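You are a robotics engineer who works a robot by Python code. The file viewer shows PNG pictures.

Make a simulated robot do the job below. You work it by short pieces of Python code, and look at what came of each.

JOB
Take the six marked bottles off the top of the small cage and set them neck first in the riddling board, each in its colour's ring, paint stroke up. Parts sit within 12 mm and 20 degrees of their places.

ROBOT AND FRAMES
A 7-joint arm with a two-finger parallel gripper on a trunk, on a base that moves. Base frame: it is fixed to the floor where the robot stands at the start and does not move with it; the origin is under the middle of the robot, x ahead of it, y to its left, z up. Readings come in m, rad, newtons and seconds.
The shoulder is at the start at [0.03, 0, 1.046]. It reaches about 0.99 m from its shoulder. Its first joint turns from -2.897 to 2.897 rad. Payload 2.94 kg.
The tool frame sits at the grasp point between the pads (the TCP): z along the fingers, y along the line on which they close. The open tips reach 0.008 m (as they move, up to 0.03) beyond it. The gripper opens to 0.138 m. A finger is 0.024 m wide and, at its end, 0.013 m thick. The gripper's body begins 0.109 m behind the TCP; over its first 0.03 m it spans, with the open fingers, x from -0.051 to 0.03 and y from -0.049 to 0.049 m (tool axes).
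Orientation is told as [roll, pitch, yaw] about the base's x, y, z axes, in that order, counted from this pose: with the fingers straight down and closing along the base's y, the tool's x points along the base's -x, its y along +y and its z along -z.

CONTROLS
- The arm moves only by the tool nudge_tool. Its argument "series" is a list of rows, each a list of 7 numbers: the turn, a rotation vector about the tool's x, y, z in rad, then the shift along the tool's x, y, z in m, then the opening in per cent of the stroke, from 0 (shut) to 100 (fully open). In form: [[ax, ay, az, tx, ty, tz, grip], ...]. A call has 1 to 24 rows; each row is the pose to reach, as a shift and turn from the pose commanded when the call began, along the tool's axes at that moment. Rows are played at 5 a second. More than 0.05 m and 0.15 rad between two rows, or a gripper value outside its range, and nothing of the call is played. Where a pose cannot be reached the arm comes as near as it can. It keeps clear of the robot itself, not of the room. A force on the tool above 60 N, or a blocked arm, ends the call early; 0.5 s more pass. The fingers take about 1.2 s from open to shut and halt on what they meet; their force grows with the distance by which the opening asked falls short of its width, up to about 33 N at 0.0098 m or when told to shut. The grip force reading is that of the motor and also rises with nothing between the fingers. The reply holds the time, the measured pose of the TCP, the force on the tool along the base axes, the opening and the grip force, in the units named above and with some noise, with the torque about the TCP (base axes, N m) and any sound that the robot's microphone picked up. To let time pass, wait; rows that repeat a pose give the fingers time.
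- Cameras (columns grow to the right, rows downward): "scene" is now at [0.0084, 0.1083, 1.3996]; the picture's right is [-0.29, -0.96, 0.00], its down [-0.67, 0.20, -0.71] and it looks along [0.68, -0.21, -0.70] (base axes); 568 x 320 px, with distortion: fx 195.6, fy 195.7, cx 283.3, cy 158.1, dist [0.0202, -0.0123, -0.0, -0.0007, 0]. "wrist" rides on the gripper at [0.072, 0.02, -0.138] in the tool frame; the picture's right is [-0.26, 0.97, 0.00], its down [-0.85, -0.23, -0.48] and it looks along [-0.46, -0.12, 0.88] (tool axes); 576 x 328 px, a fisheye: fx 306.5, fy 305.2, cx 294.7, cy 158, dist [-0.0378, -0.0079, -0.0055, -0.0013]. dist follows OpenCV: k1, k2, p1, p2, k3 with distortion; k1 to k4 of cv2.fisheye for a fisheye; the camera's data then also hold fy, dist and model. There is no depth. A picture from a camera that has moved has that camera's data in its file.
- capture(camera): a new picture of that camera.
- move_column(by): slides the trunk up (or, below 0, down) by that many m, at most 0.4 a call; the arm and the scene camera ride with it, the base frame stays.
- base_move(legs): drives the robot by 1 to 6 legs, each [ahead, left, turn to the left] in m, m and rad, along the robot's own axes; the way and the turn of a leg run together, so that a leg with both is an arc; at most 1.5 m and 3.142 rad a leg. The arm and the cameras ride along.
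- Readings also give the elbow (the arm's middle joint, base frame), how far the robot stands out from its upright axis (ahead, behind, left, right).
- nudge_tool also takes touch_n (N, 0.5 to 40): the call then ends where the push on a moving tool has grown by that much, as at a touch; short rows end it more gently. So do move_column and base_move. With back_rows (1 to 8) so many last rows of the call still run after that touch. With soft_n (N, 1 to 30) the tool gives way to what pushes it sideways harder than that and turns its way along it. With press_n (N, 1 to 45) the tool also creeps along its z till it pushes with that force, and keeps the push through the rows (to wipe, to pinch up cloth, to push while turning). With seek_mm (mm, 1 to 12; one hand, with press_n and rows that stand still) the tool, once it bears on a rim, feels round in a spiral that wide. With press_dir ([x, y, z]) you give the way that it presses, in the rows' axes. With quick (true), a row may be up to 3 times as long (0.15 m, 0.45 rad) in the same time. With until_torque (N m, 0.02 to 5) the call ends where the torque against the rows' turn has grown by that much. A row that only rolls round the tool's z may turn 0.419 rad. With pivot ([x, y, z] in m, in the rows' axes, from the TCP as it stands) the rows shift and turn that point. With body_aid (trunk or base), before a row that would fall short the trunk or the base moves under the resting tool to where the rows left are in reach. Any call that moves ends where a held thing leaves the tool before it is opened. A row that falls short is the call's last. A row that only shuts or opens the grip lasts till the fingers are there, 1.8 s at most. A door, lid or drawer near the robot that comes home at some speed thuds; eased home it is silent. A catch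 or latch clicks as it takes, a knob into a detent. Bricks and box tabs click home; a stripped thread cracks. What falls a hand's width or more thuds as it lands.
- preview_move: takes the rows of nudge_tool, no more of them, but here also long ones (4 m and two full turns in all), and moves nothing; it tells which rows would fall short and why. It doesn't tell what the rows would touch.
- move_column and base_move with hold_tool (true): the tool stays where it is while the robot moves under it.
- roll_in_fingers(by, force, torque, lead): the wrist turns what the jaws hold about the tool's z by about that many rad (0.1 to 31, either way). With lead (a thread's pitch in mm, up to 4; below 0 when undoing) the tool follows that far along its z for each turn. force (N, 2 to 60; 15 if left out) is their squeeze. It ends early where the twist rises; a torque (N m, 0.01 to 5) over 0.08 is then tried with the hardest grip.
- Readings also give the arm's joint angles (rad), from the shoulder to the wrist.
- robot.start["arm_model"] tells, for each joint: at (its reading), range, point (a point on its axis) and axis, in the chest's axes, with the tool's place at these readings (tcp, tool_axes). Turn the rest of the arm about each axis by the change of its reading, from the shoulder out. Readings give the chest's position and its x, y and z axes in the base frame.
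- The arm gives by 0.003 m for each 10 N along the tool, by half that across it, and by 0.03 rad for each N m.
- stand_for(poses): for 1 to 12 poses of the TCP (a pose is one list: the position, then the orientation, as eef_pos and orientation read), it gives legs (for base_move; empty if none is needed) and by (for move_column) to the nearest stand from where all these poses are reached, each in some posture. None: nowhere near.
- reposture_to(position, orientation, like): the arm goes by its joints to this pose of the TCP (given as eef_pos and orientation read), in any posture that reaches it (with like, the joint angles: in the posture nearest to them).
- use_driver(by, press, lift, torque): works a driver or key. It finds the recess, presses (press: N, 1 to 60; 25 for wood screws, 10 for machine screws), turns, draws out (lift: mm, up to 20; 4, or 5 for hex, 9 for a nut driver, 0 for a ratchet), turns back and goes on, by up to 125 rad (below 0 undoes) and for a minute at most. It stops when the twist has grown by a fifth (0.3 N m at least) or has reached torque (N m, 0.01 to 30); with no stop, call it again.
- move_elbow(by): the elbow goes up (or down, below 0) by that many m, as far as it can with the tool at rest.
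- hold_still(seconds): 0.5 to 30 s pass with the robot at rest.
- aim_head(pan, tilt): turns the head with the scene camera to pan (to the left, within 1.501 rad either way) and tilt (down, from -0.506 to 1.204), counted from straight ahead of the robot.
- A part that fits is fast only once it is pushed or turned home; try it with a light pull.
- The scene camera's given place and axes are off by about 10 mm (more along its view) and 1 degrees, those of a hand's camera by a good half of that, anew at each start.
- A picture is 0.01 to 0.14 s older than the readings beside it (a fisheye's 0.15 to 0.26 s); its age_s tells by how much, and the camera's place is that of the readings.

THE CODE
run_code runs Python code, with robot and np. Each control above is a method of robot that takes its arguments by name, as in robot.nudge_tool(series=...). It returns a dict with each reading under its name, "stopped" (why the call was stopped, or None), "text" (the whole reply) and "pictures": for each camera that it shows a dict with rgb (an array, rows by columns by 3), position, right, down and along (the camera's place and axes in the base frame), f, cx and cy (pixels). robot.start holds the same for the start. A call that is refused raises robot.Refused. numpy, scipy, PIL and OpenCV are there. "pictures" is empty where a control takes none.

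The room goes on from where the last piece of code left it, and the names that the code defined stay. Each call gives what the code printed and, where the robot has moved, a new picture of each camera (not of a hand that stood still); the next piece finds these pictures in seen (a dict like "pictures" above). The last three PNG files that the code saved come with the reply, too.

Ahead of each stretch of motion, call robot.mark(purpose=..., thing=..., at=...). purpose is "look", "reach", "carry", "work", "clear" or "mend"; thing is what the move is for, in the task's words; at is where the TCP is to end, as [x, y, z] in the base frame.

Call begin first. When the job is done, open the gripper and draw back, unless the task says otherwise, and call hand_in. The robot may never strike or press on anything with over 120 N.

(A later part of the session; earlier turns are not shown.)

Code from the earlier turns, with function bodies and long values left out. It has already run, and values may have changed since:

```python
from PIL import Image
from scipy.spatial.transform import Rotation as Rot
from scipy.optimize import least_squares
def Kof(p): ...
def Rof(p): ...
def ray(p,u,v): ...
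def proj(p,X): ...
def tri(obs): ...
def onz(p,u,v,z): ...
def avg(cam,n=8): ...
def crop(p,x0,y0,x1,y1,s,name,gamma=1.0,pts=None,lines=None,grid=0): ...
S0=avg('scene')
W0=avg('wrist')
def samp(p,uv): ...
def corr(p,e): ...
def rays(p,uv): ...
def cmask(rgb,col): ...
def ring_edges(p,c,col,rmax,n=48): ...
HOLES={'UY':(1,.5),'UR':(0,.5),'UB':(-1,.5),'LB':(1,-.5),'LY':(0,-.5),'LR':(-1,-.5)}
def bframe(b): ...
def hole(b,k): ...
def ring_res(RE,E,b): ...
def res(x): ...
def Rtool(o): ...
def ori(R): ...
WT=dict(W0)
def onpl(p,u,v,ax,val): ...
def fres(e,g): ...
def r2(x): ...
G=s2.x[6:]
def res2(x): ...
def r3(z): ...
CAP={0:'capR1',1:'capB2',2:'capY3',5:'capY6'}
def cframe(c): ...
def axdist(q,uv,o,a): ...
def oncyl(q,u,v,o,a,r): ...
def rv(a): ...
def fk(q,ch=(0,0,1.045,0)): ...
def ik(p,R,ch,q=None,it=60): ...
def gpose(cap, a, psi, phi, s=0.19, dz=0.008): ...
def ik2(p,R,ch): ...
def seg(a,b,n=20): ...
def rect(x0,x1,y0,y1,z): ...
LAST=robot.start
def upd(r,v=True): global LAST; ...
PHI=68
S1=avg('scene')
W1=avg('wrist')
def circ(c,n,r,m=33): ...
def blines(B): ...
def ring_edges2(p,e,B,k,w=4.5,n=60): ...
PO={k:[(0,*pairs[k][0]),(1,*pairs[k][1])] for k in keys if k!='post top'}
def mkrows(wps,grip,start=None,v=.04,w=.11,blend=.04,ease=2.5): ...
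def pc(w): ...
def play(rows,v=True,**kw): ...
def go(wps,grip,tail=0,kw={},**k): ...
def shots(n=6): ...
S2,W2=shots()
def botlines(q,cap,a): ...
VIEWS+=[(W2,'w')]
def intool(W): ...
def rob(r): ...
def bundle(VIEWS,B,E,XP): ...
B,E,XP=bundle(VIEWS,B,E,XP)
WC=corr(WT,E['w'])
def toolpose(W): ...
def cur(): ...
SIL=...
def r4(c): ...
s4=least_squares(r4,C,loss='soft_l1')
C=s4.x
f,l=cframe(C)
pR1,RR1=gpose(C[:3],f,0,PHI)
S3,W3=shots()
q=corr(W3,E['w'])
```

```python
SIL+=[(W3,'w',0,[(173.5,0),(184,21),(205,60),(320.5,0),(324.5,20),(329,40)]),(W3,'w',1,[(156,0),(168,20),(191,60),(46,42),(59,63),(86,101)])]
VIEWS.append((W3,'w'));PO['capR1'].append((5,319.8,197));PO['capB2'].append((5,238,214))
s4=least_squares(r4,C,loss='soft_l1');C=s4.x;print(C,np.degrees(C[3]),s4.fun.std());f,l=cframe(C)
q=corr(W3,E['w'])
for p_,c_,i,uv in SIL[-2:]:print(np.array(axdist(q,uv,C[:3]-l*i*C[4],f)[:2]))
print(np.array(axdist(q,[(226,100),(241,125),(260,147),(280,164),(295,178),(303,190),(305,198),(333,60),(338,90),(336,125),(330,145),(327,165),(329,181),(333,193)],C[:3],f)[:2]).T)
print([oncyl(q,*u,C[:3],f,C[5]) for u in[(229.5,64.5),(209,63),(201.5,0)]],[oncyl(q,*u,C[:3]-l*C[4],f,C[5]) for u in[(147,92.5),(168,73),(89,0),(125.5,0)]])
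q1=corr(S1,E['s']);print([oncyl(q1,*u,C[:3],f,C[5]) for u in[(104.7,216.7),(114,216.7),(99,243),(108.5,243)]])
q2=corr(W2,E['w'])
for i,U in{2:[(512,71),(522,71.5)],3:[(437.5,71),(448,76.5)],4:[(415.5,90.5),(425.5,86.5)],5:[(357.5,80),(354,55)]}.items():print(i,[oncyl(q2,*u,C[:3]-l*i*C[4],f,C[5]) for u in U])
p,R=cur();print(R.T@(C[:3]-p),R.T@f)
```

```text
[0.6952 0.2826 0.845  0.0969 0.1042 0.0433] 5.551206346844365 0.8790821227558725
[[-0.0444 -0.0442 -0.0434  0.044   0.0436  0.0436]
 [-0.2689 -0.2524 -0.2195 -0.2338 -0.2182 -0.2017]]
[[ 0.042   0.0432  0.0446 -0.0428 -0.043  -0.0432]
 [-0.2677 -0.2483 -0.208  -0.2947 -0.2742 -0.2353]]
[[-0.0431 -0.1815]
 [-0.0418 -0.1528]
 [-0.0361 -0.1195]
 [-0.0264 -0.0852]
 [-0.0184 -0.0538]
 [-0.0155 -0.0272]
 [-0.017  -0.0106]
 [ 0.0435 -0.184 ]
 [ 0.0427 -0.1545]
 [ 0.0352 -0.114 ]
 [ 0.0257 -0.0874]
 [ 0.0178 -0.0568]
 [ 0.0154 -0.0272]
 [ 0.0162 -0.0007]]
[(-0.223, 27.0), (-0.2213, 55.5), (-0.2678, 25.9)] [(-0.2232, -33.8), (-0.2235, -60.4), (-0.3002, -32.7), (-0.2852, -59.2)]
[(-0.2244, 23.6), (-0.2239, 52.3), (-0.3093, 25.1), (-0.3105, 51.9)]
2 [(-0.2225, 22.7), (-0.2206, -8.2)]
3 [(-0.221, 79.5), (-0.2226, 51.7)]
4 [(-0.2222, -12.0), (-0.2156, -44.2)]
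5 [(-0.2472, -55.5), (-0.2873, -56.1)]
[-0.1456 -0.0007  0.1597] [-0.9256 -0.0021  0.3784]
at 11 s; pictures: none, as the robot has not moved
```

```python
PROF=np.array([(0,.0155),(.01,.017),(.018,.016),(.027,.0152),(.04,.016),(.055,.018),(.07,.0215),(.086,.026),(.1,.031),(.116,.0355),(.135,.0395),(.153,.0422),(.18,.0437),(.2,.044),(.305,.044),(.315,.037)])
s_=np.linspace(0,.315,400);r_=np.interp(s_,*PROF.T);print((s_*r_**2).sum()/(r_**2).sum(),(s_*r_).sum()/r_.sum())
ROLL=[40,-46,9,65,-26,-70];C[5]=.044
SG=.191;DZ=.011
pg,Rg=gpose(C[:3],f,0,PHI,SG,DZ);print(pg,cur()[0])
off=l*.002
go([(pg+off+[0,0,.055],Rg),(pg+off,Rg)],pc(.094),kw=dict(touch_n=6),v=.012,blend=.01)
print(cur()[0]-pg)
W=avg('wrist',3);q=corr(W,E['w'])
crop(q,0,0,576,328,2,'a.png',gamma=.6,lines=sum([botlines(q,C[:3]-l*i*C[4],f)[:2] for i in range(2)],[]))
```

```text
0.19899873483362054 0.18311501786669074
[0.501  0.2637 0.8552] [0.5009 0.2637 0.9377]
{'stopped': "stopped in row 9: the force on the tool changed by as much as was asked; the commanded pose now lies on the row's line, as far along as the tool got", 'time_s': 15.5, 'eef_pos': [0.5026, 0.2659, 0.8585], 'orientation': [-0.007, -0.39, 0.1], 'ft_force': [-0.7, 1.7, -1.0], 'torque': [0.01, 0.05, 0.01], 'grip_width': 0.0948, 'grip_force': 0.1, 'joint angles': [1.604, -1.306, 1.829, 1.086, 1.04, 1.124, 0.454], 'robot x, y, heading': [0.0316, -0.2905, 0.004], 'chest position': [0.0337, -0.2884, 1.0461]}
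[-0.      0.0009  0.003 ]
at 15 s; pictures: scene, wrist, a.png
```

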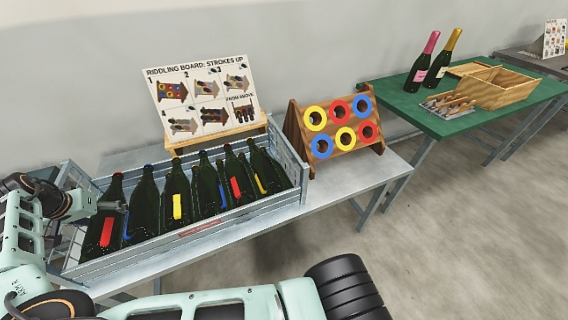

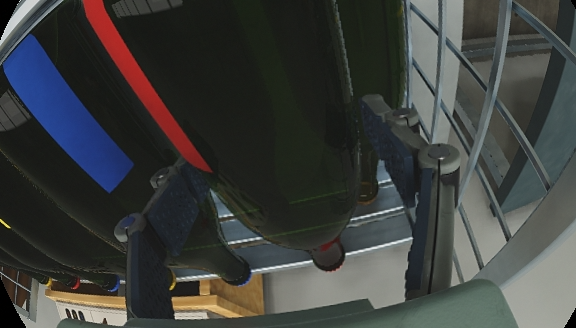

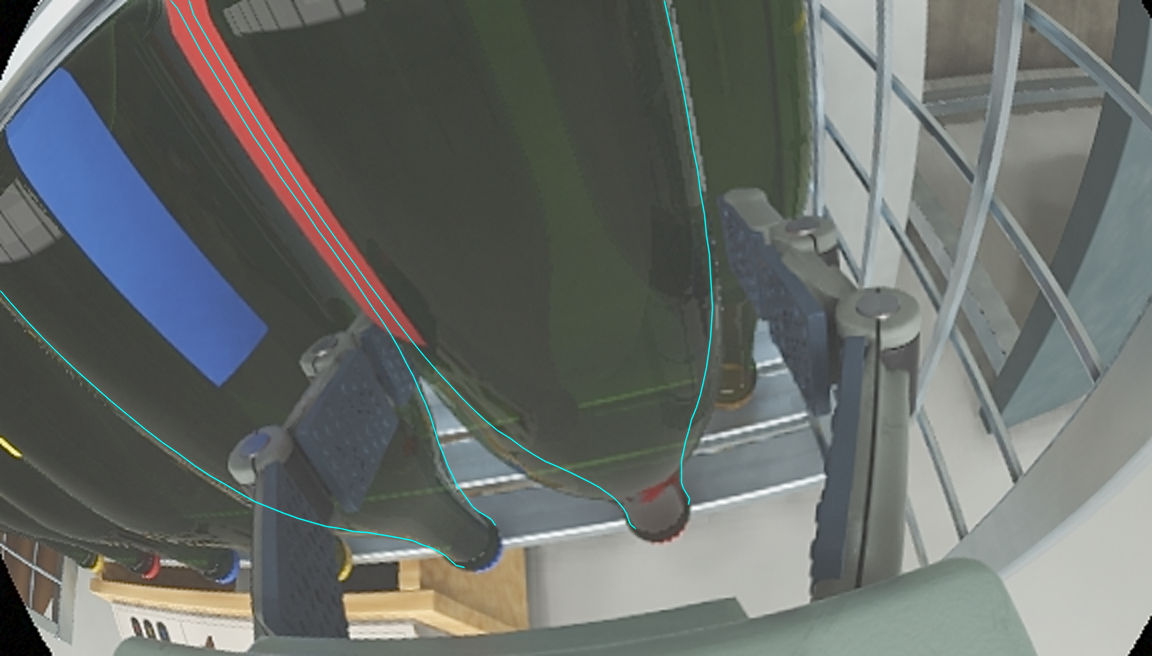

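```python
upd(robot.nudge_tool(series=[[0,0,0,0,0,0,0]]*2))
WG=avg('wrist',4);pG,RG=toolpose(WG);print(pG-pg)
robot.mark(purpose='carry',thing='left red bottle',at=gpose(hole(B,'LR')+bframe(B)[2]*.1,bframe(B)[2],-40,PHI,SG,DZ)[0].round(3).tolist())
go([(pG+[0,0,.04],RG)],0,v=.015,tail=3)
WL=avg('wrist',4);print(toolpose(WL)[0]-pG,ori(toolpose(WL)[1]))
Image.fromarray(np.r_[(255*(WG['f32']/255)**.6),(255*(WL['f32']/255)**.6)].astype(np.uint8)).resize((1152,1312),Image.BICUBIC).save('a.png')
```

```text
{'stopped': None, 'time_s': 16.4, 'eef_pos': [0.5031, 0.2645, 0.8586], 'orientation': [-0.006, -0.385, 0.098], 'ft_force': [1.7, -2.5, 1.0], 'torque': [0.04, -0.02, 0.06], 'grip_width': 0.0863, 'grip_force': 33.0, 'joint angles': [1.609, -1.302, 1.833, 1.082, 1.042, 1.127, 0.452], 'robot x, y, heading': [0.0316, -0.2906, 0.004], 'chest position': [0.0338, -0.2888, 1.0462]}
[0.0015 0.001  0.0033]
{'stopped': None, 'time_s': 18.8, 'eef_pos': [0.5026, 0.2673, 0.8993], 'orientation': [-0.005, -0.386, 0.095], 'ft_force': [0.2, -0.8, -14.7], 'torque': [0.02, -0.19, -0.02], 'grip_width': 0.087, 'grip_force': 32.7, 'joint angles': [1.609, -1.251, 1.799, 1.058, 1.011, 1.187, 0.457], 'robot x, y, heading': [0.0316, -0.2905, 0.004], 'chest position': [0.0348, -0.288, 1.0456]}
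[-0.0015  0.0002  0.0421] [-0.0051 -0.3889  0.097 ]
at 19 s; pictures: scene, wrist, a.png
```

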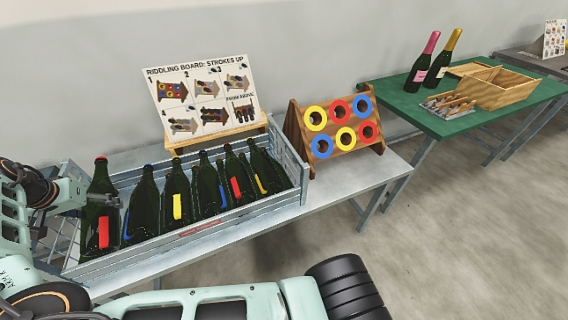

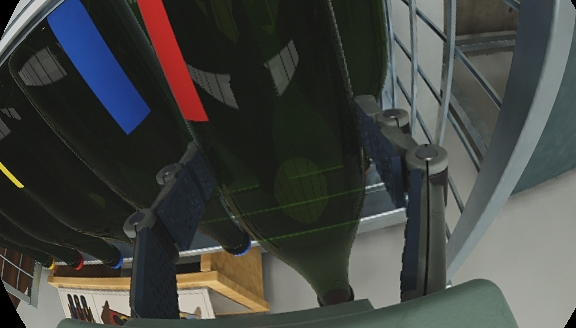

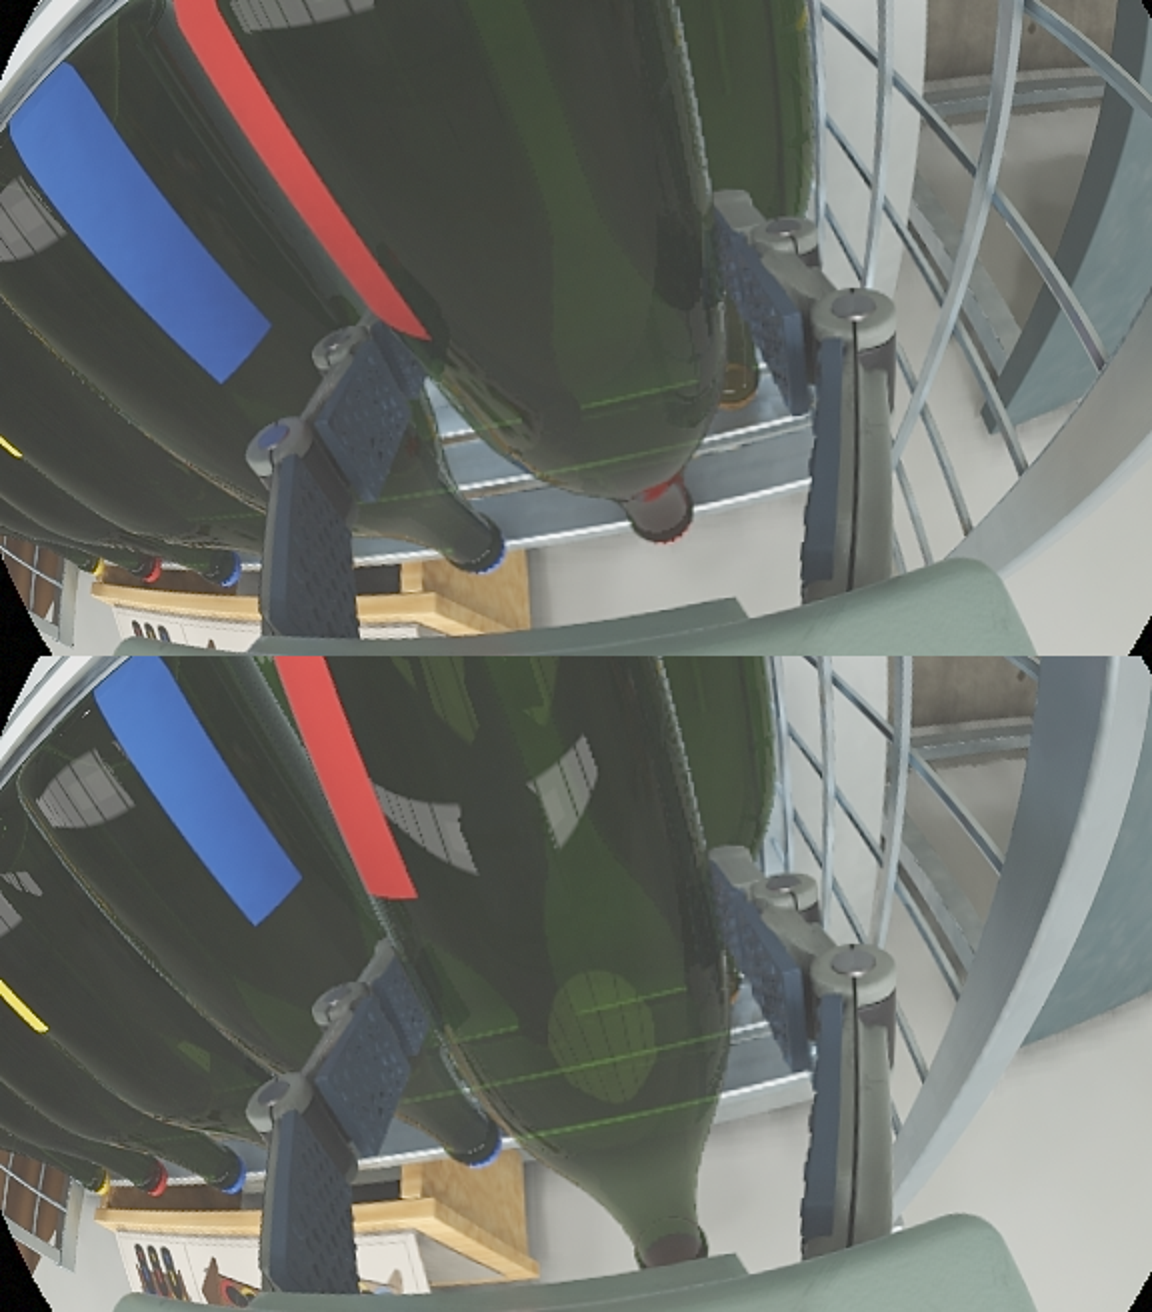

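```python
def bpose(z):
    # z: cap x,y,z in the tool frame, pitch, yaw  -> cap, axis, up, left
    a=rv([z[4],0,0])@np.array([-np.sin(z[3]),0,np.cos(z[3])]);return z[:3],a
def bot_t(z):
    ph,yw,x0,y0,z0=z[:5]
    a=np.array([-np.sin(ph)*np.cos(yw),np.sin(yw),np.cos(ph)*np.cos(yw)]);cap=np.array([x0,y0,z0])+a*.2
    up=np.cross(a,[0,1,0]);up/=np.linalg.norm(up);return cap,a,up,np.cross(up,a)
def fit_inhand(sil,lip,corners,roll0):
    def r(z):
        cap,a,up,lf=bot_t(z);o=[[z[1]/.01,z[3]/.001,(z[5]-roll0)/3]]
        if sil:D,s,t=axdist(WC,sil,cap,a);o.append((np.abs(D)-np.interp(-s,*PROF.T))/t*306/1.5)
        if lip:o.append((proj(WC,cap-a*.008)[0]-lip)/1.)
        for u,v,sg in corners:
            an=np.radians(z[5]+sg*14);o.append((proj(WC,cap-a*.2225+.0445*(up*np.cos(an)-lf*np.sin(an)))[0]-(u,v))/1.5)
        return np.concatenate(o)
    s=least_squares(r,[np.radians(PHI),0,0,0,.012,roll0]);z=s.x;cap,a,up,lf=bot_t(z);sx=cap[0]/a[0]
    print('phi %.1f yaw %.1f roll %.1f  crosses pad centre line at s=%.4f z=%.4f y=%.4f'%(np.degrees(z[0]),np.degrees(z[1]),z[5],sx,(cap-a*sx)[2],z[3]),s.fun.round(1));return z
zG=fit_inhand([(86,0),(336,0),(345,45),(354,90)],(330.5,254),[(215.5,169.5,-1)],40)
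zL=fit_inhand([(137,0),(184,120),(330,0),(352,90)],(336,298),[(207.5,120.5,-1)],40)
for z,W in((zG,WG),(zL,WL)):
    p,R=toolpose(W);cap,a,up,lf=bot_t(z);print(p+R@cap,R@a,p+R@(cap-a*.305))
upd(robot.hold_still(seconds=.5))
crop(WL,120,0,440,328,4,'a.png',gamma=.5,grid=20)
```

```text
phi 68.0 yaw 0.4 roll 41.2  crosses pad centre line at s=0.1886 z=0.0167 y=-0.0011 [ 0.8 -1.1  0.4 -0.  -0.3 -0.5  0.3 -0.1  0.   0.2 -0.1]
phi 85.7 yaw 0.1 roll 40.4  crosses pad centre line at s=0.1849 z=0.0193 y=-0.0007 [ 0.1 -0.7  0.1 -0.2  0.3 -0.4  0.   0.   0.1  0.  -0. ]
[0.6965 0.2839 0.8432] [0.9945 0.1043 0.0007] [0.3931 0.2521 0.843 ]
[0.6834 0.2821 0.9399] [0.9464 0.0932 0.3094] [0.3947 0.2536 0.8456]
{'stopped': None, 'time_s': 19.3, 'eef_pos': [0.5027, 0.2673, 0.8993], 'orientation': [-0.005, -0.383, 0.097], 'ft_force': [0.3, 0.1, -15.1], 'torque': [0.06, -0.21, 0.01], 'grip_width': 0.087, 'grip_force': 32.9, 'joint angles': [1.611, -1.251, 1.801, 1.056, 1.011, 1.189, 0.457], 'robot x, y, heading': [0.0316, -0.2905, 0.004], 'chest position': [0.0349, -0.288, 1.0456]}
at 19 s; pictures: scene, wrist, a.png
```

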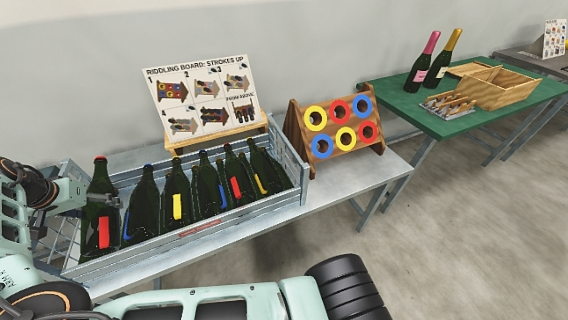

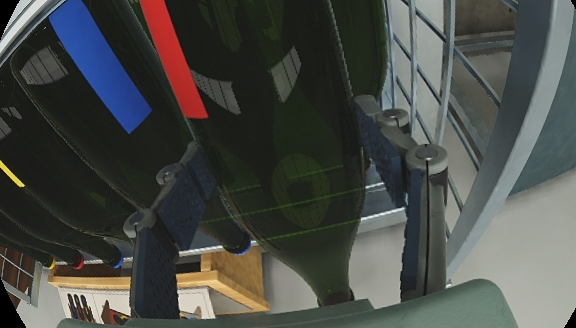

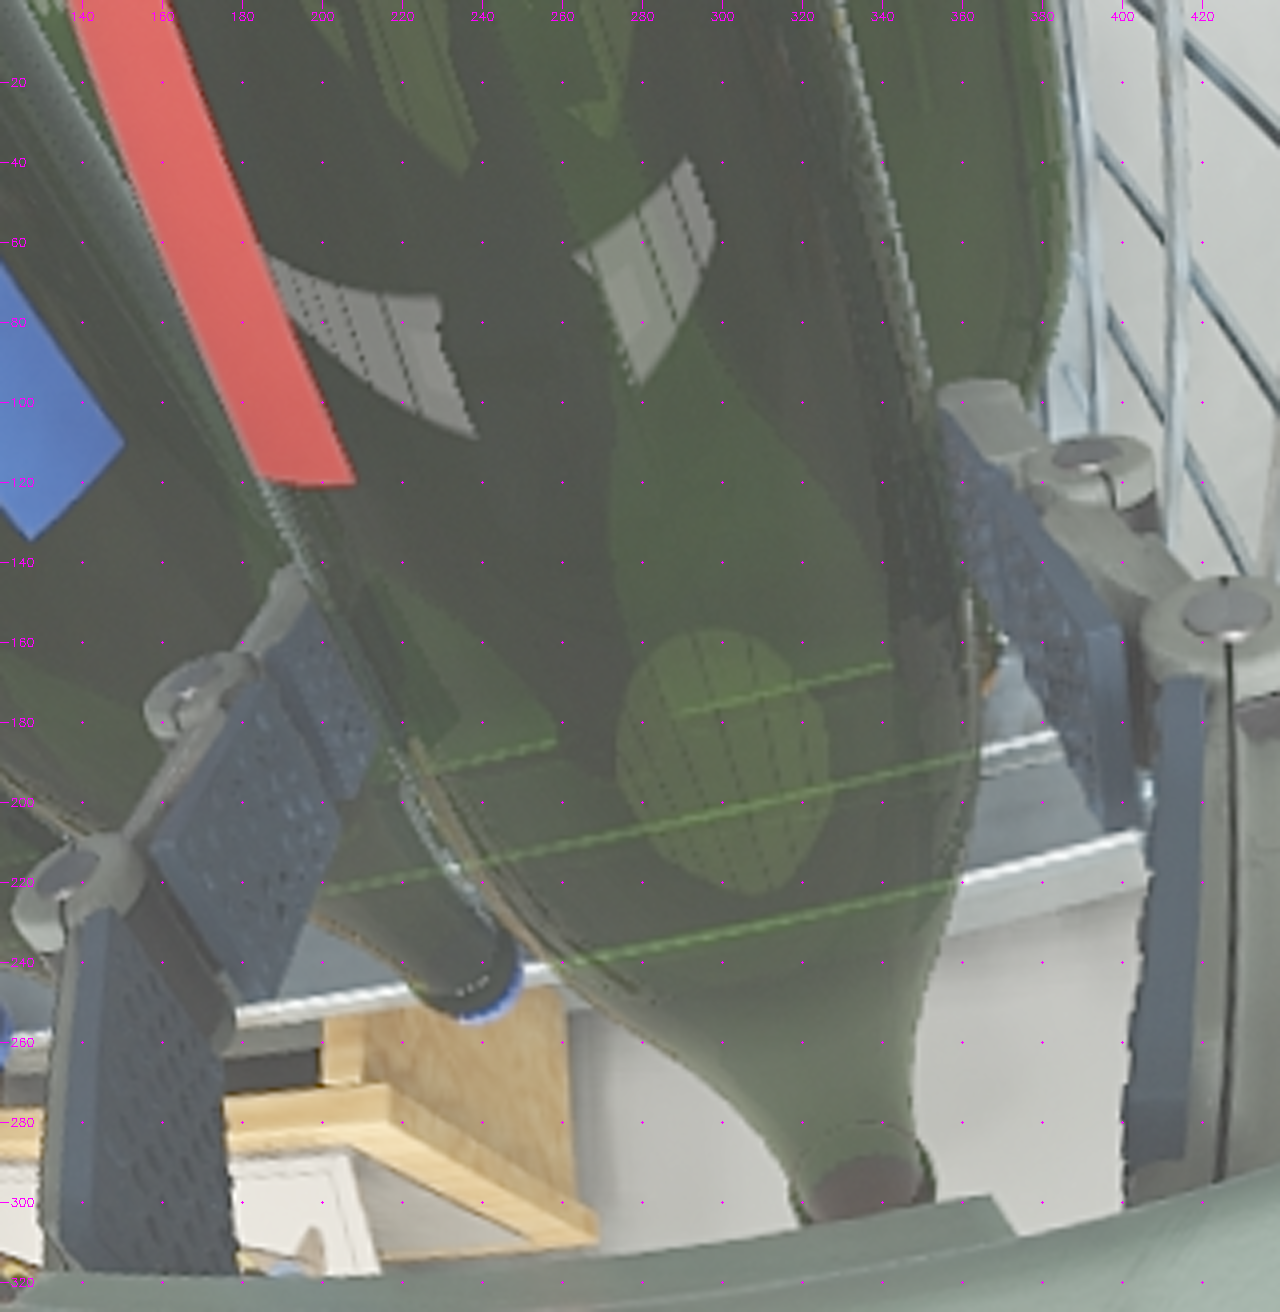

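```python
C[2]=.8435;C[:3]+=l*.0008
def tool_for(z,cap,a,roll):
    # tool pose that puts the held bottle (fit z) at cap/axis a with its stroke at 'roll' degrees
    ct,at,ut,lt=bot_t(z);lf=np.cross([0,0,1.],a);lf/=np.linalg.norm(lf);up=np.cross(a,lf);Rr=rv(a*np.radians(roll-z[5]))
    R=np.array([a,Rr@lf,Rr@up]).T@np.array([at,lt,ut]);return cap-R@ct,R
zL[3]=0;zL[4]+=.0005
pb,Rb=tool_for(zL,C[:3],f,zL[5]);print(pb,ori(Rb))
robot.mark(purpose='mend',thing='left red bottle',at=pb.round(3).tolist())
go([(pb+[0,0,.001],Rb)],0,v=.01,w=.06,tail=2)
W=avg('wrist',3);q=corr(W,E['w'])
crop(q,0,0,576,328,2,'a.png',gamma=.6,lines=sum([botlines(q,C[:3]-l*i*C[4],f)[:2] for i in range(2)],[]))
```

```text
[0.5096 0.2653 0.8632] [ 0.     -0.0743  0.0954]
{'stopped': None, 'time_s': 21.3, 'eef_pos': [0.5097, 0.265, 0.8656], 'orientation': [-0.002, -0.06, 0.1], 'ft_force': [0.7, -0.9, -9.5], 'torque': [-0.06, 0.16, 0.09], 'grip_width': 0.087, 'grip_force': 32.1, 'joint angles': [2.0, -1.34, 1.962, 0.504, 1.086, 1.539, 0.578], 'robot x, y, heading': [0.0316, -0.2905, 0.004], 'chest position': [0.0347, -0.2883, 1.0456]}
at 21 s; pictures: scene, wrist, a.png
```

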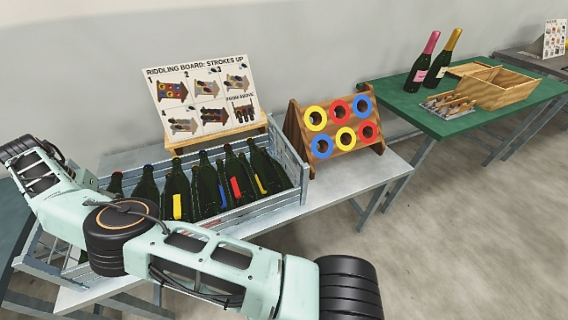

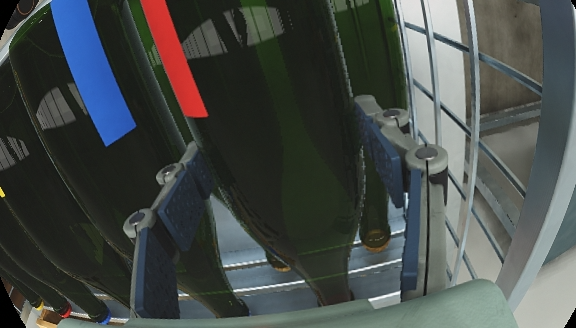

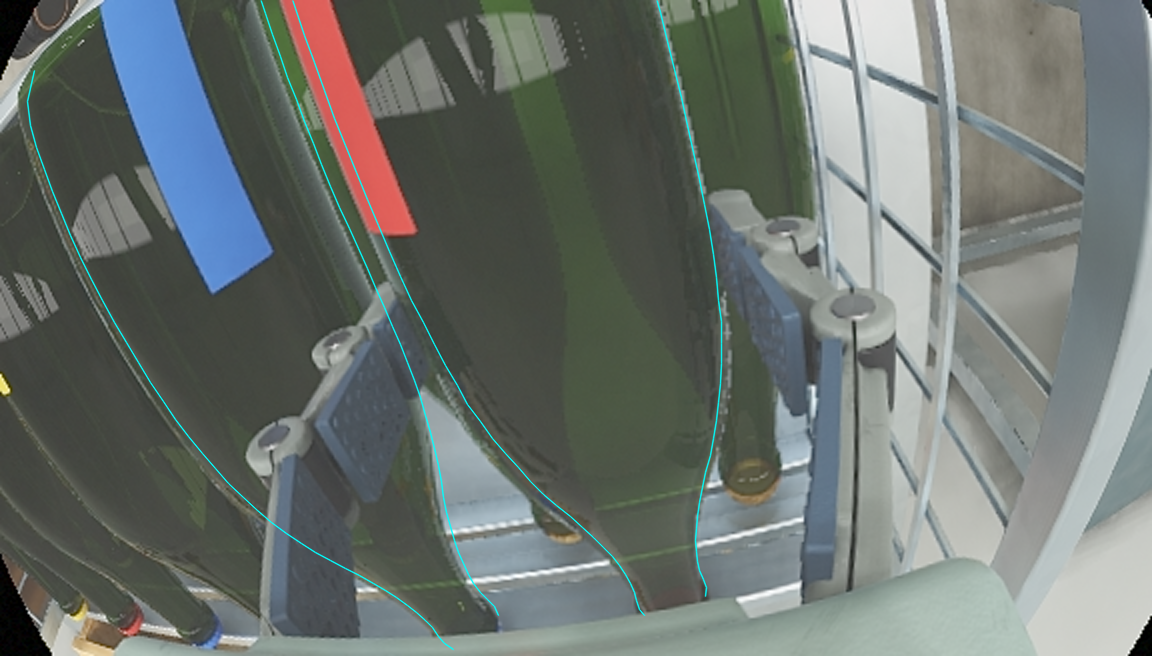

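```python
p,R=cur()
go([(p+[0,0,-.0015]+l*.001,R)],pc(.0935),tail=2)
SG=.209;DZ=.006
pg,Rg=gpose(C[:3],f,-6,PHI,SG,DZ)
off=Rg[:,1]*(LAST['grip_width']/2-.0452)
print(off,pg)
go([(pg+off,Rg)],pc(.0935),kw=dict(touch_n=6),v=.008,w=.07)
print(Rg.T@(cur()[0]-pg))
W=avg('wrist',3);q=corr(W,E['w'])
crop(q,0,0,576,328,2,'a.png',gamma=.6,lines=sum([botlines(q,C[:3]-l*i*C[4],f)[:2] for i in range(2)],[]))
```

```text
{'stopped': None, 'time_s': 22.3, 'eef_pos': [0.5099, 0.2669, 0.8636], 'orientation': [0.003, -0.071, 0.1], 'ft_force': [-0.4, 1.8, 0.0], 'torque': [-0.03, -0.02, -0.03], 'grip_width': 0.0938, 'grip_force': 0.0, 'joint angles': [1.981, -1.339, 1.958, 0.536, 1.086, 1.518, 0.567], 'robot x, y, heading': [0.0316, -0.2905, 0.004], 'chest position': [0.0333, -0.2882, 1.0452]}
[-0.0002  0.0017 -0.0002] [0.4848 0.2635 0.849 ]
{'stopped': "stopped in row 7: the force on the tool changed by as much as was asked; the commanded pose now lies on the row's line, as far along as the tool got", 'time_s': 24.3, 'eef_pos': [0.4904, 0.2658, 0.8523], 'orientation': [-0.097, -0.351, 0.124], 'ft_force': [0.7, 2.3, 3.5], 'torque': [0.13, -0.02, -0.1], 'grip_width': 0.0938, 'grip_force': 0.0, 'joint angles': [1.644, -1.318, 1.866, 0.963, 0.937, 1.22, 0.538], 'robot x, y, heading': [0.0316, -0.2905, 0.004], 'chest position': [0.034, -0.2884, 1.045]}
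[-0.0067 -0.0006 -0.0015]
at 24 s; pictures: scene, wrist, a.png
```

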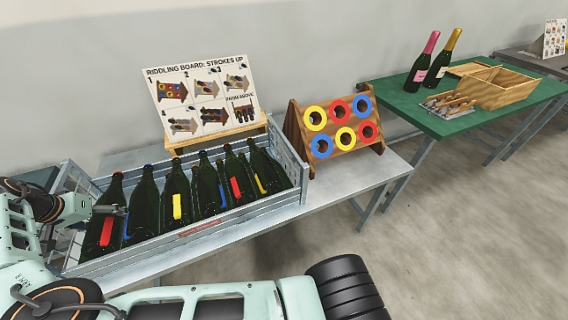

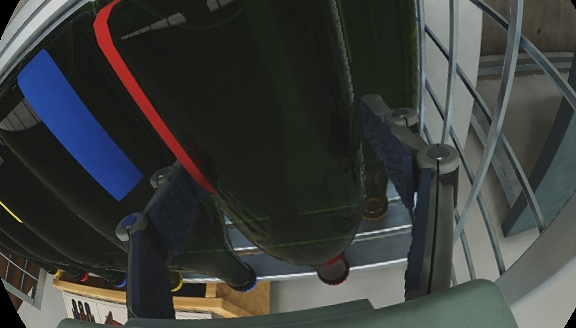

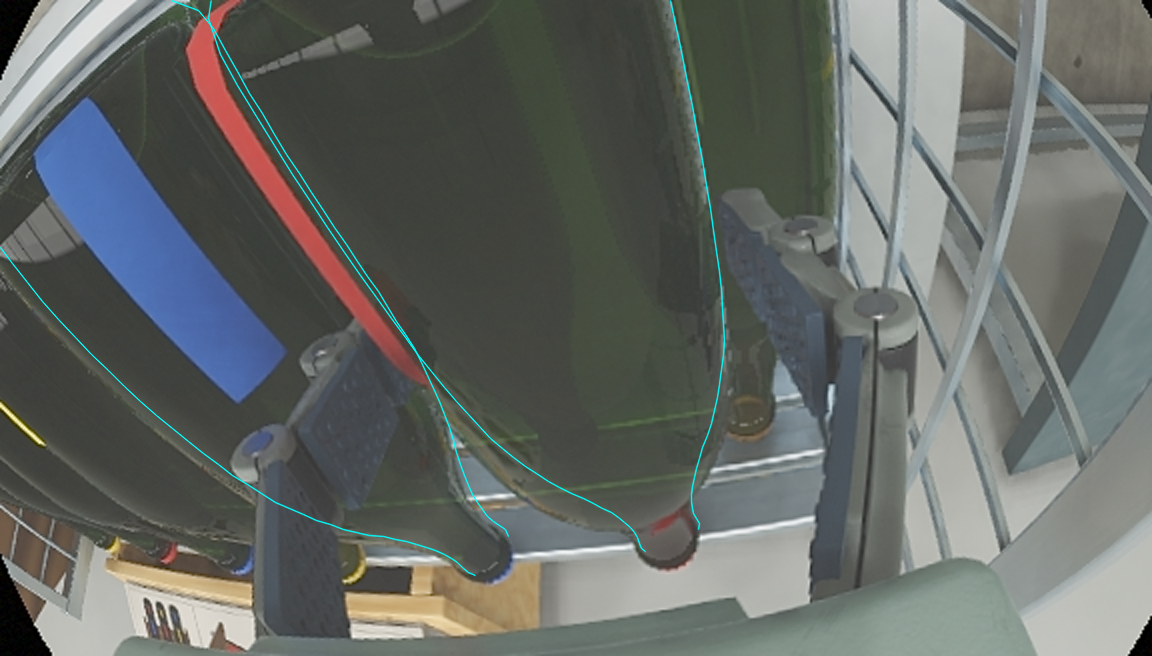

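```python
crop(W,80,0,400,300,4,'a.png',gamma=.5,grid=20)
z=fit_inhand([(95,28),(140,105),(335,0),(343,45),(352,90)],(333.5,267),[(213,193,-1)],46)
p,R=toolpose(W);cap,a,up,lf=bot_t(z);print(p+R@cap,R@a,p)
```

```text
phi 69.3 yaw 0.6 roll 50.0  crosses pad centre line at s=0.2043 z=0.0101 y=-0.0021 [ 1.1 -2.1  1.3 -0.3  0.4  0.3 -0.8 -0.4 -0.2  0.1  0.6 -0. ]
[0.6974 0.282  0.8419] [ 0.9948  0.1015 -0.0085] [0.4904 0.2639 0.853 ]
at 24 s; pictures: a.png
```

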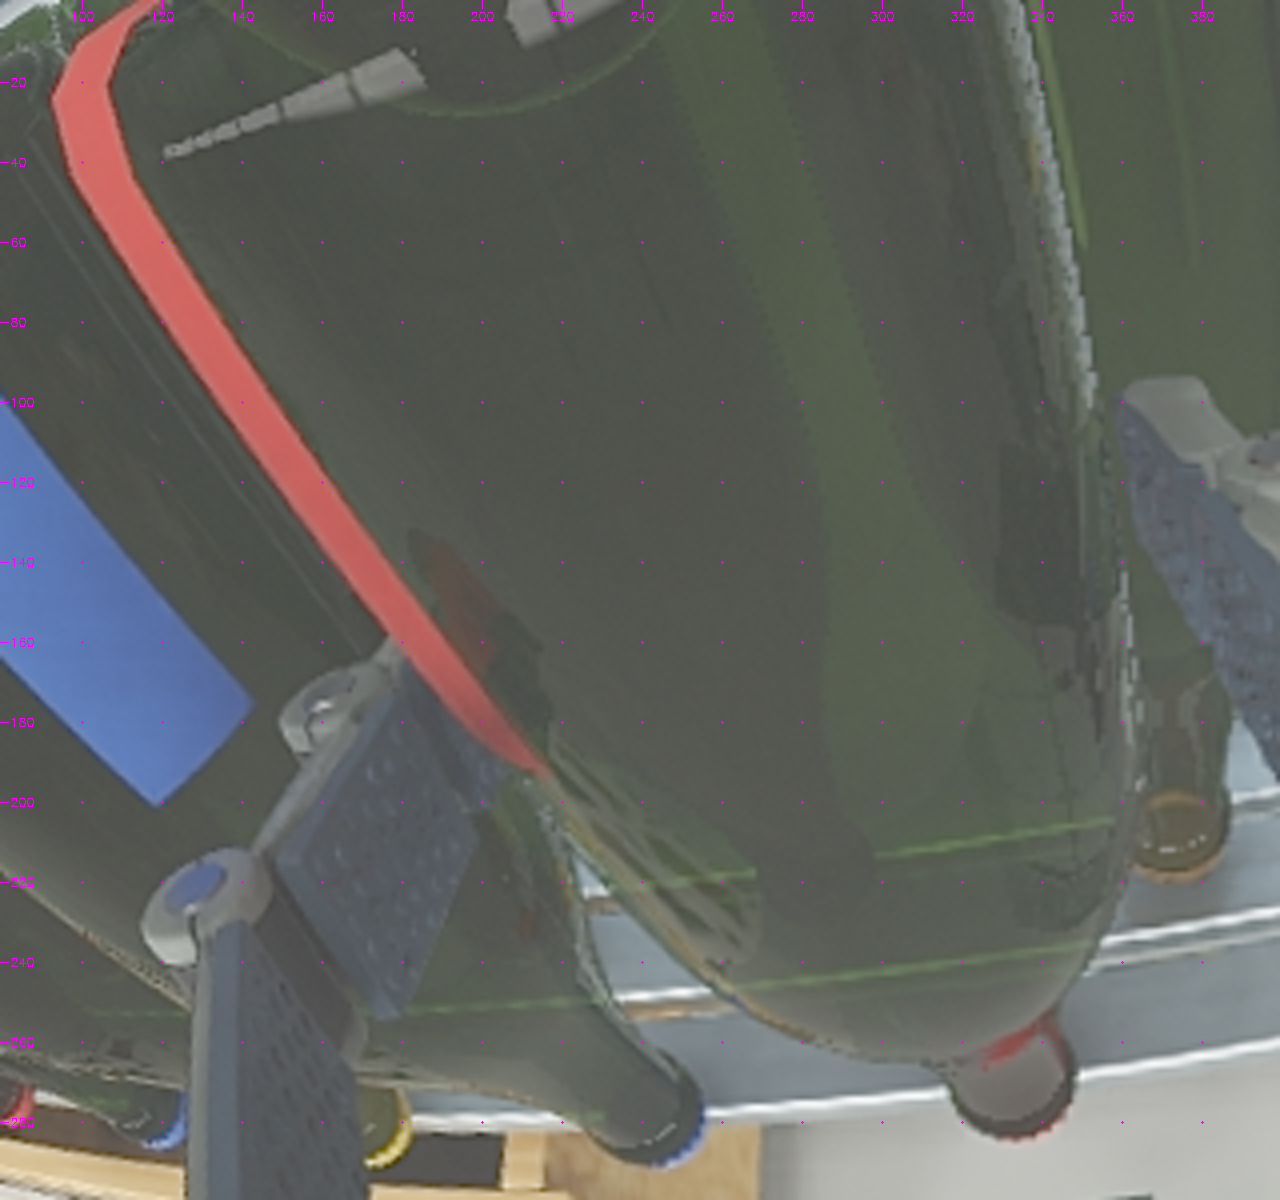

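```python
p,R=cur()
rows=mkrows([(p-f*.005+[0,0,.001],R)],pc(.0935),v=.005);rows+=[rows[-1][:6]+[0]]*2
upd(robot.nudge_tool(series=rows))
WG=avg('wrist',4);pG,RG=toolpose(WG);print(pG)
robot.mark(purpose='carry',thing='left red bottle',at=gpose(hole(B,'LR')+bframe(B)[2]*.1,bframe(B)[2],-46,PHI,SG,DZ)[0].round(3).tolist())
go([(pG+[0,0,.03],RG)],0,v=.015,tail=3)
WL=avg('wrist',3);print(toolpose(WL)[0]-pG,ori(toolpose(WL)[1]))
def two(A,B_,name='a.png'): Image.fromarray(np.r_[(255*(A['f32']/255)**.6),(255*(B_['f32']/255)**.6)].astype(np.uint8)).resize((1152,1312),Image.BICUBIC).save(name)
two(WG,WL)
```

```text
{'stopped': None, 'time_s': 26.0, 'eef_pos': [0.4862, 0.2637, 0.8541], 'orientation': [-0.103, -0.358, 0.133], 'ft_force': [-0.8, -1.6, 4.6], 'torque': [0.29, -0.1, 0.08], 'grip_width': 0.087, 'grip_force': 32.4, 'joint angles': [1.623, -1.314, 1.859, 0.99, 0.932, 1.213, 0.531], 'robot x, y, heading': [0.0316, -0.2905, 0.004], 'chest position': [0.0338, -0.2888, 1.045]}
[0.4848 0.2646 0.8551]
{'stopped': None, 'time_s': 27.7, 'eef_pos': [0.4883, 0.2655, 0.8826], 'orientation': [-0.113, -0.35, 0.136], 'ft_force': [-0.3, 0.6, -16.7], 'torque': [0.03, 0.06, -0.03], 'grip_width': 0.087, 'grip_force': 32.8, 'joint angles': [1.637, -1.283, 1.841, 0.946, 0.911, 1.272, 0.536], 'robot x, y, heading': [0.0316, -0.2905, 0.004], 'chest position': [0.0347, -0.2877, 1.0441]}
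[ 0.0019 -0.      0.0284] [-0.1098 -0.3534  0.1364]
at 28 s; pictures: scene, wrist, a.png
```

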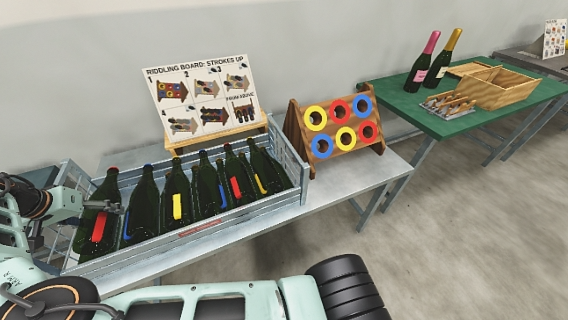

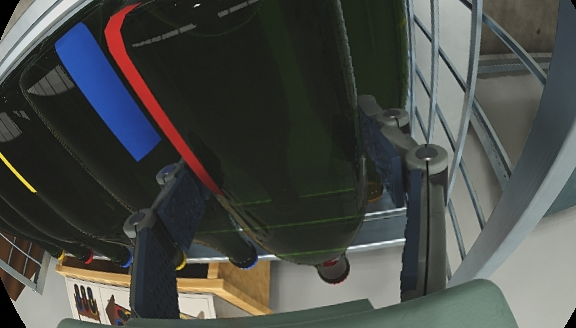

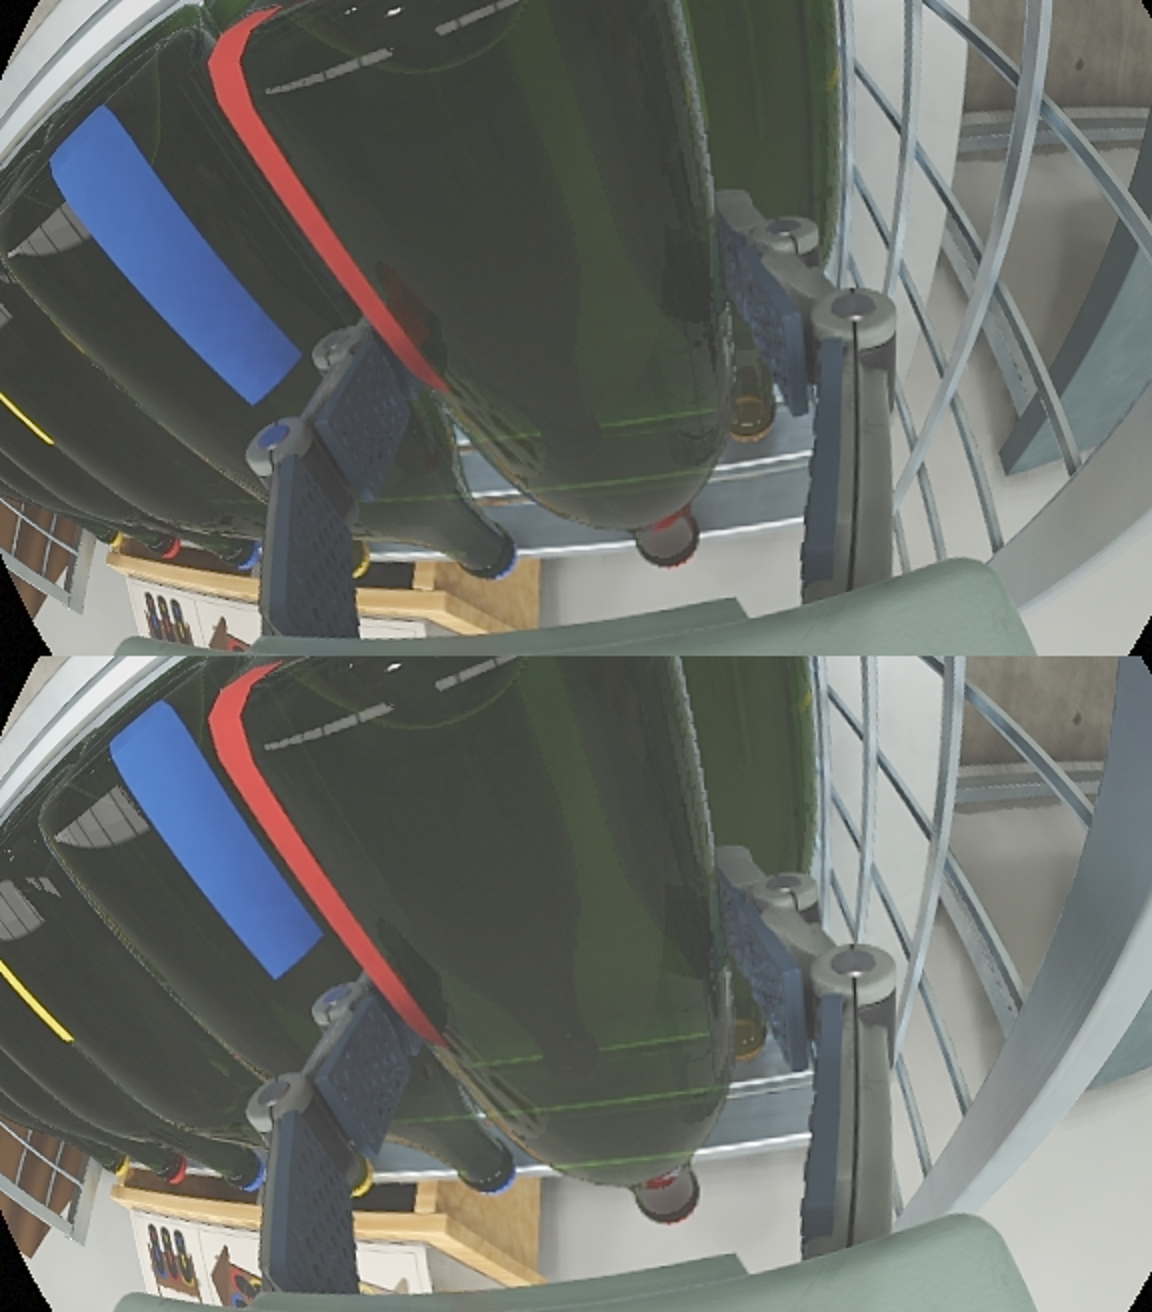

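```python
z1=fit_inhand([(105,33),(145,107),(337,5),(347,47),(355,90)],(333.8,267),[(222,195.5,-1)],47)
def clearance(rows,start,z):
    p0,R0_=start;cap,a,up,lf=bot_t(z);lb,ub,nin=bframe(B);s=np.linspace(0,.315,22);r=np.interp(s,*PROF.T);out=[]
    for row in rows:
        p=p0+R0_@row[3:6];R=R0_@rv(row[:3]);P=p+(cap-a*s[:,None])@R.T
        rel=P-B[:3];m=np.abs(rel@lb)<.27
        db=(-(rel@nin)-r*np.sqrt(1-min(1,(R@a@nin)**2)))[m].min() if m.any() else 9
        rc=P-C[:3];dw=(np.hypot(rc@l+.634,np.maximum(0,P[:,2]-.945))-r-.012).min()
        out.append((db,dw))
    return np.min(out,0)
lb,ub,nin=bframe(B)
pp,Rp=tool_for(z1,hole(B,'LR')-nin*.025,nin,0);print(pp,ori(Rp))
def slerp(Ra,Rb,t): return Ra@rv(t*Rot.from_matrix(Ra.T@Rb).as_rotvec())
p,R=cur();Rm=slerp(R,Rp,.3);pm=np.array([.48,-.33,1.07])
w1=[(p+[0,-.005,.11],R),([.485,.05,1.05],slerp(R,Rp,.08)),(pm,Rm)];w2=[([.455,-.68,1.04],slerp(R,Rp,.85)),(pp,Rp)]
r1=mkrows(w1,0);r2_=mkrows(w2,0,start=(pm,Rm));print(len(r1),len(r2_),clearance(r1,(p,R),z1),clearance(r2_,(pm,Rm),z1))
go(w1,0)
W=avg('wrist',2);two(WL,W)
```

```text
phi 69.2 yaw 0.5 roll 48.8  crosses pad centre line at s=0.2085 z=0.0116 y=-0.0012 [ 0.8 -1.2  0.6 -0.4  1.2 -0.7  0.2  0.4  0.1 -0.1 -0.   0.7]
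[ 0.4555 -0.7944  0.9993] [-0.6938  0.4334  0.3936]
20 14 [9.     0.0569] [0.025  0.0246]
{'stopped': None, 'time_s': 32.2, 'eef_pos': [0.4778, -0.3312, 1.0677], 'orientation': [-0.307, -0.135, 0.261], 'ft_force': [-0.7, 0.0, -15.8], 'torque': [-0.01, 0.01, 0.01], 'grip_width': 0.087, 'grip_force': 31.7, 'joint angles': [1.569, -0.478, 1.286, 1.951, 0.291, 1.066, -0.602], 'robot x, y, heading': [0.0316, -0.2905, 0.004], 'chest position': [0.0358, -0.2879, 1.0445]}
at 32 s; pictures: scene, wrist, a.png
```

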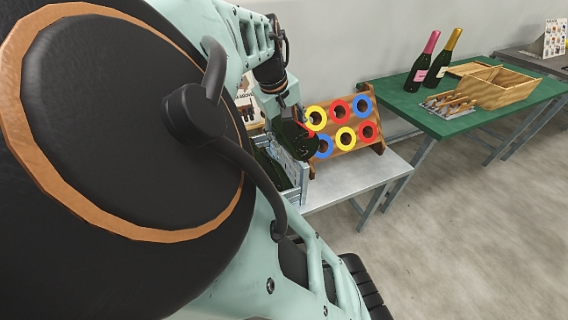

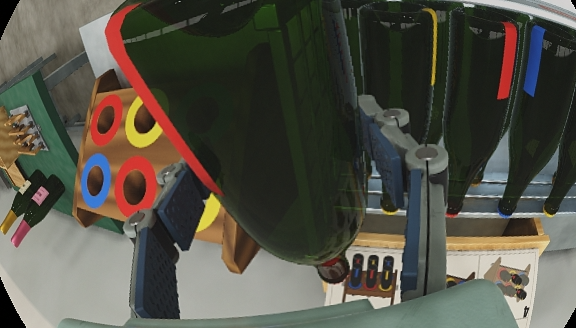

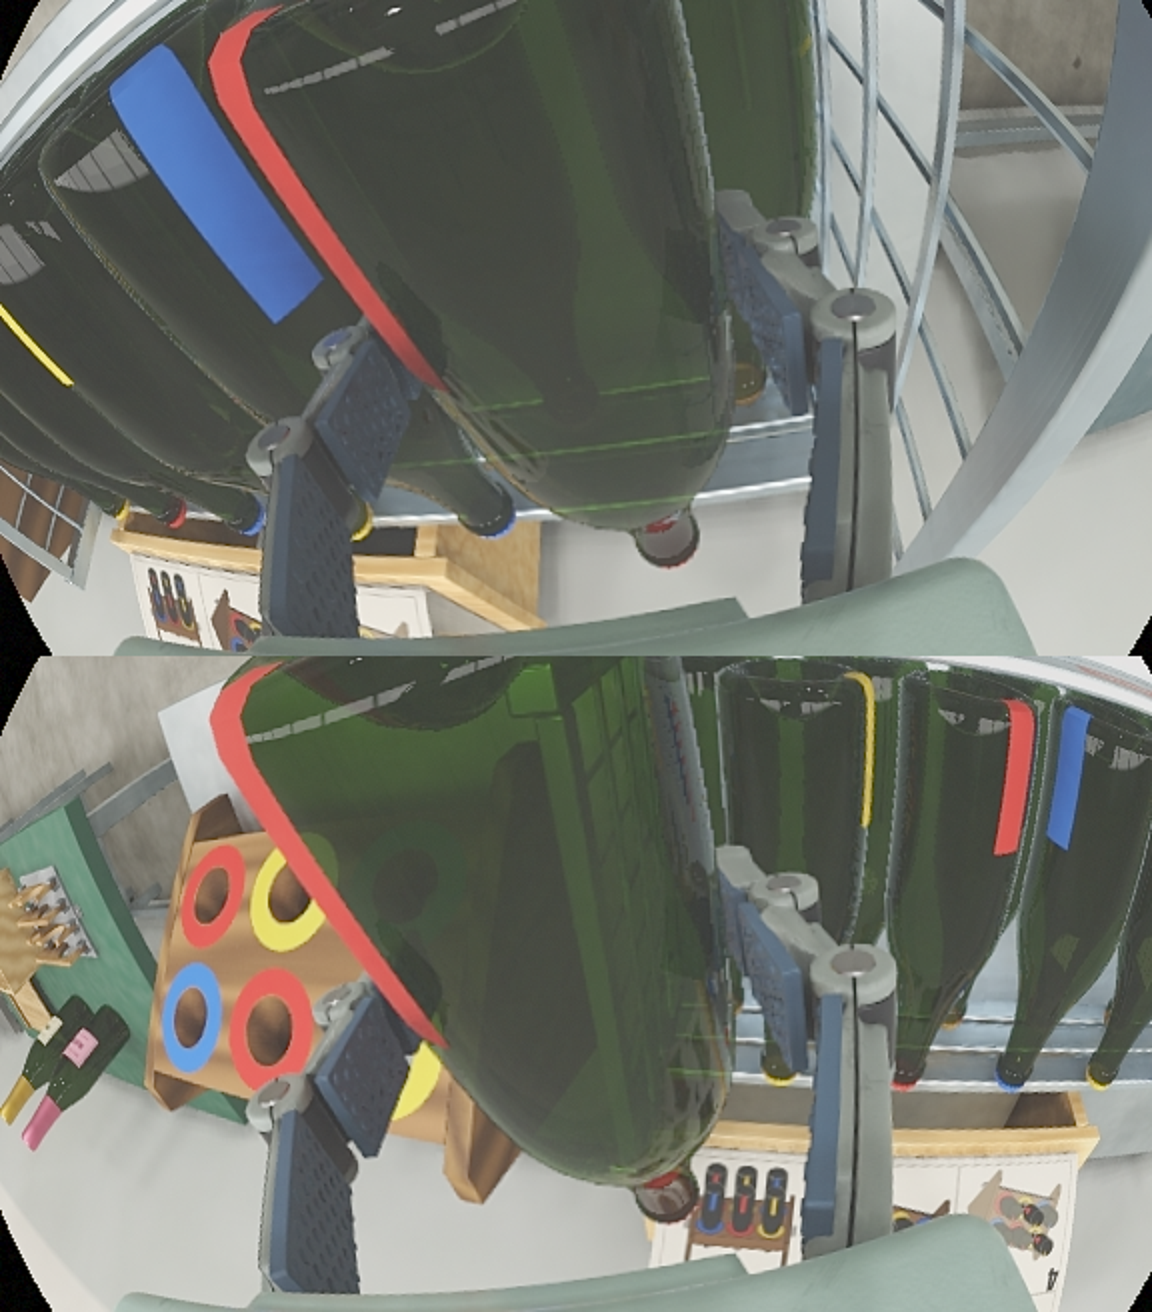

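```python
W4=W
w2=[([.455,-.66,1.06],slerp(R,Rp,.78)),(pp,Rp)]
print(clearance(mkrows(w2,0),cur(),z1))
go(w2,0,tail=2)
S5,W5=shots(4)
def show_aim(W,S,z,k):
    p,R=toolpose(W);cap,a,up,lf=bot_t(z);cw=p+R@cap;aw=R@a;lb,ub,nin=bframe(B)
    print('cap rel hole (left,up,in)',np.array([lb,ub,nin])@(cw-hole(B,k)),'axis',np.array([lb,ub,nin])@aw)
    q=corr(W,E['w']);crop(q,0,0,576,328,2,'a.png',gamma=.7,lines=blines(B)+[circ(cw-aw*.008,aw,.017)])
    crop(q,270,210,410,320,8,'b.png',gamma=.7,lines=blines(B)+[circ(cw-aw*.008,aw,.017)],grid=10)
    q=corr(S,E['s']);u,v=proj(q,hole(B,k))[0].astype(int);crop(q,max(0,u-80),max(0,v-60),min(568,u+80),min(320,v+60),7,'c.png',gamma=.7,lines=blines(B)+botlines(q,cw,aw))
show_aim(W5,S5,z1,'LR');print(LAST['elbow'])
```

```text
[0.025  0.0298]
{'stopped': None, 'time_s': 38.0, 'eef_pos': [0.4588, -0.7934, 0.9982], 'orientation': [-0.696, 0.432, 0.397], 'ft_force': [0.0, 0.1, -15.9], 'torque': [0.07, 0.01, 0.02], 'grip_width': 0.087, 'grip_force': 31.5, 'joint angles': [0.916, 0.504, 0.356, 1.662, -1.185, 0.901, -0.449], 'robot x, y, heading': [0.0316, -0.2905, 0.004], 'chest position': [0.0339, -0.2895, 1.0456]}
cap rel hole (left,up,in) [ 0.0028  0.0021 -0.0229] axis [0.0026 0.0027 1.    ]
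[0.1984, -0.4405, 1.3462]
at 38 s; pictures: scene, wrist, a.png, b.png, c.png
```

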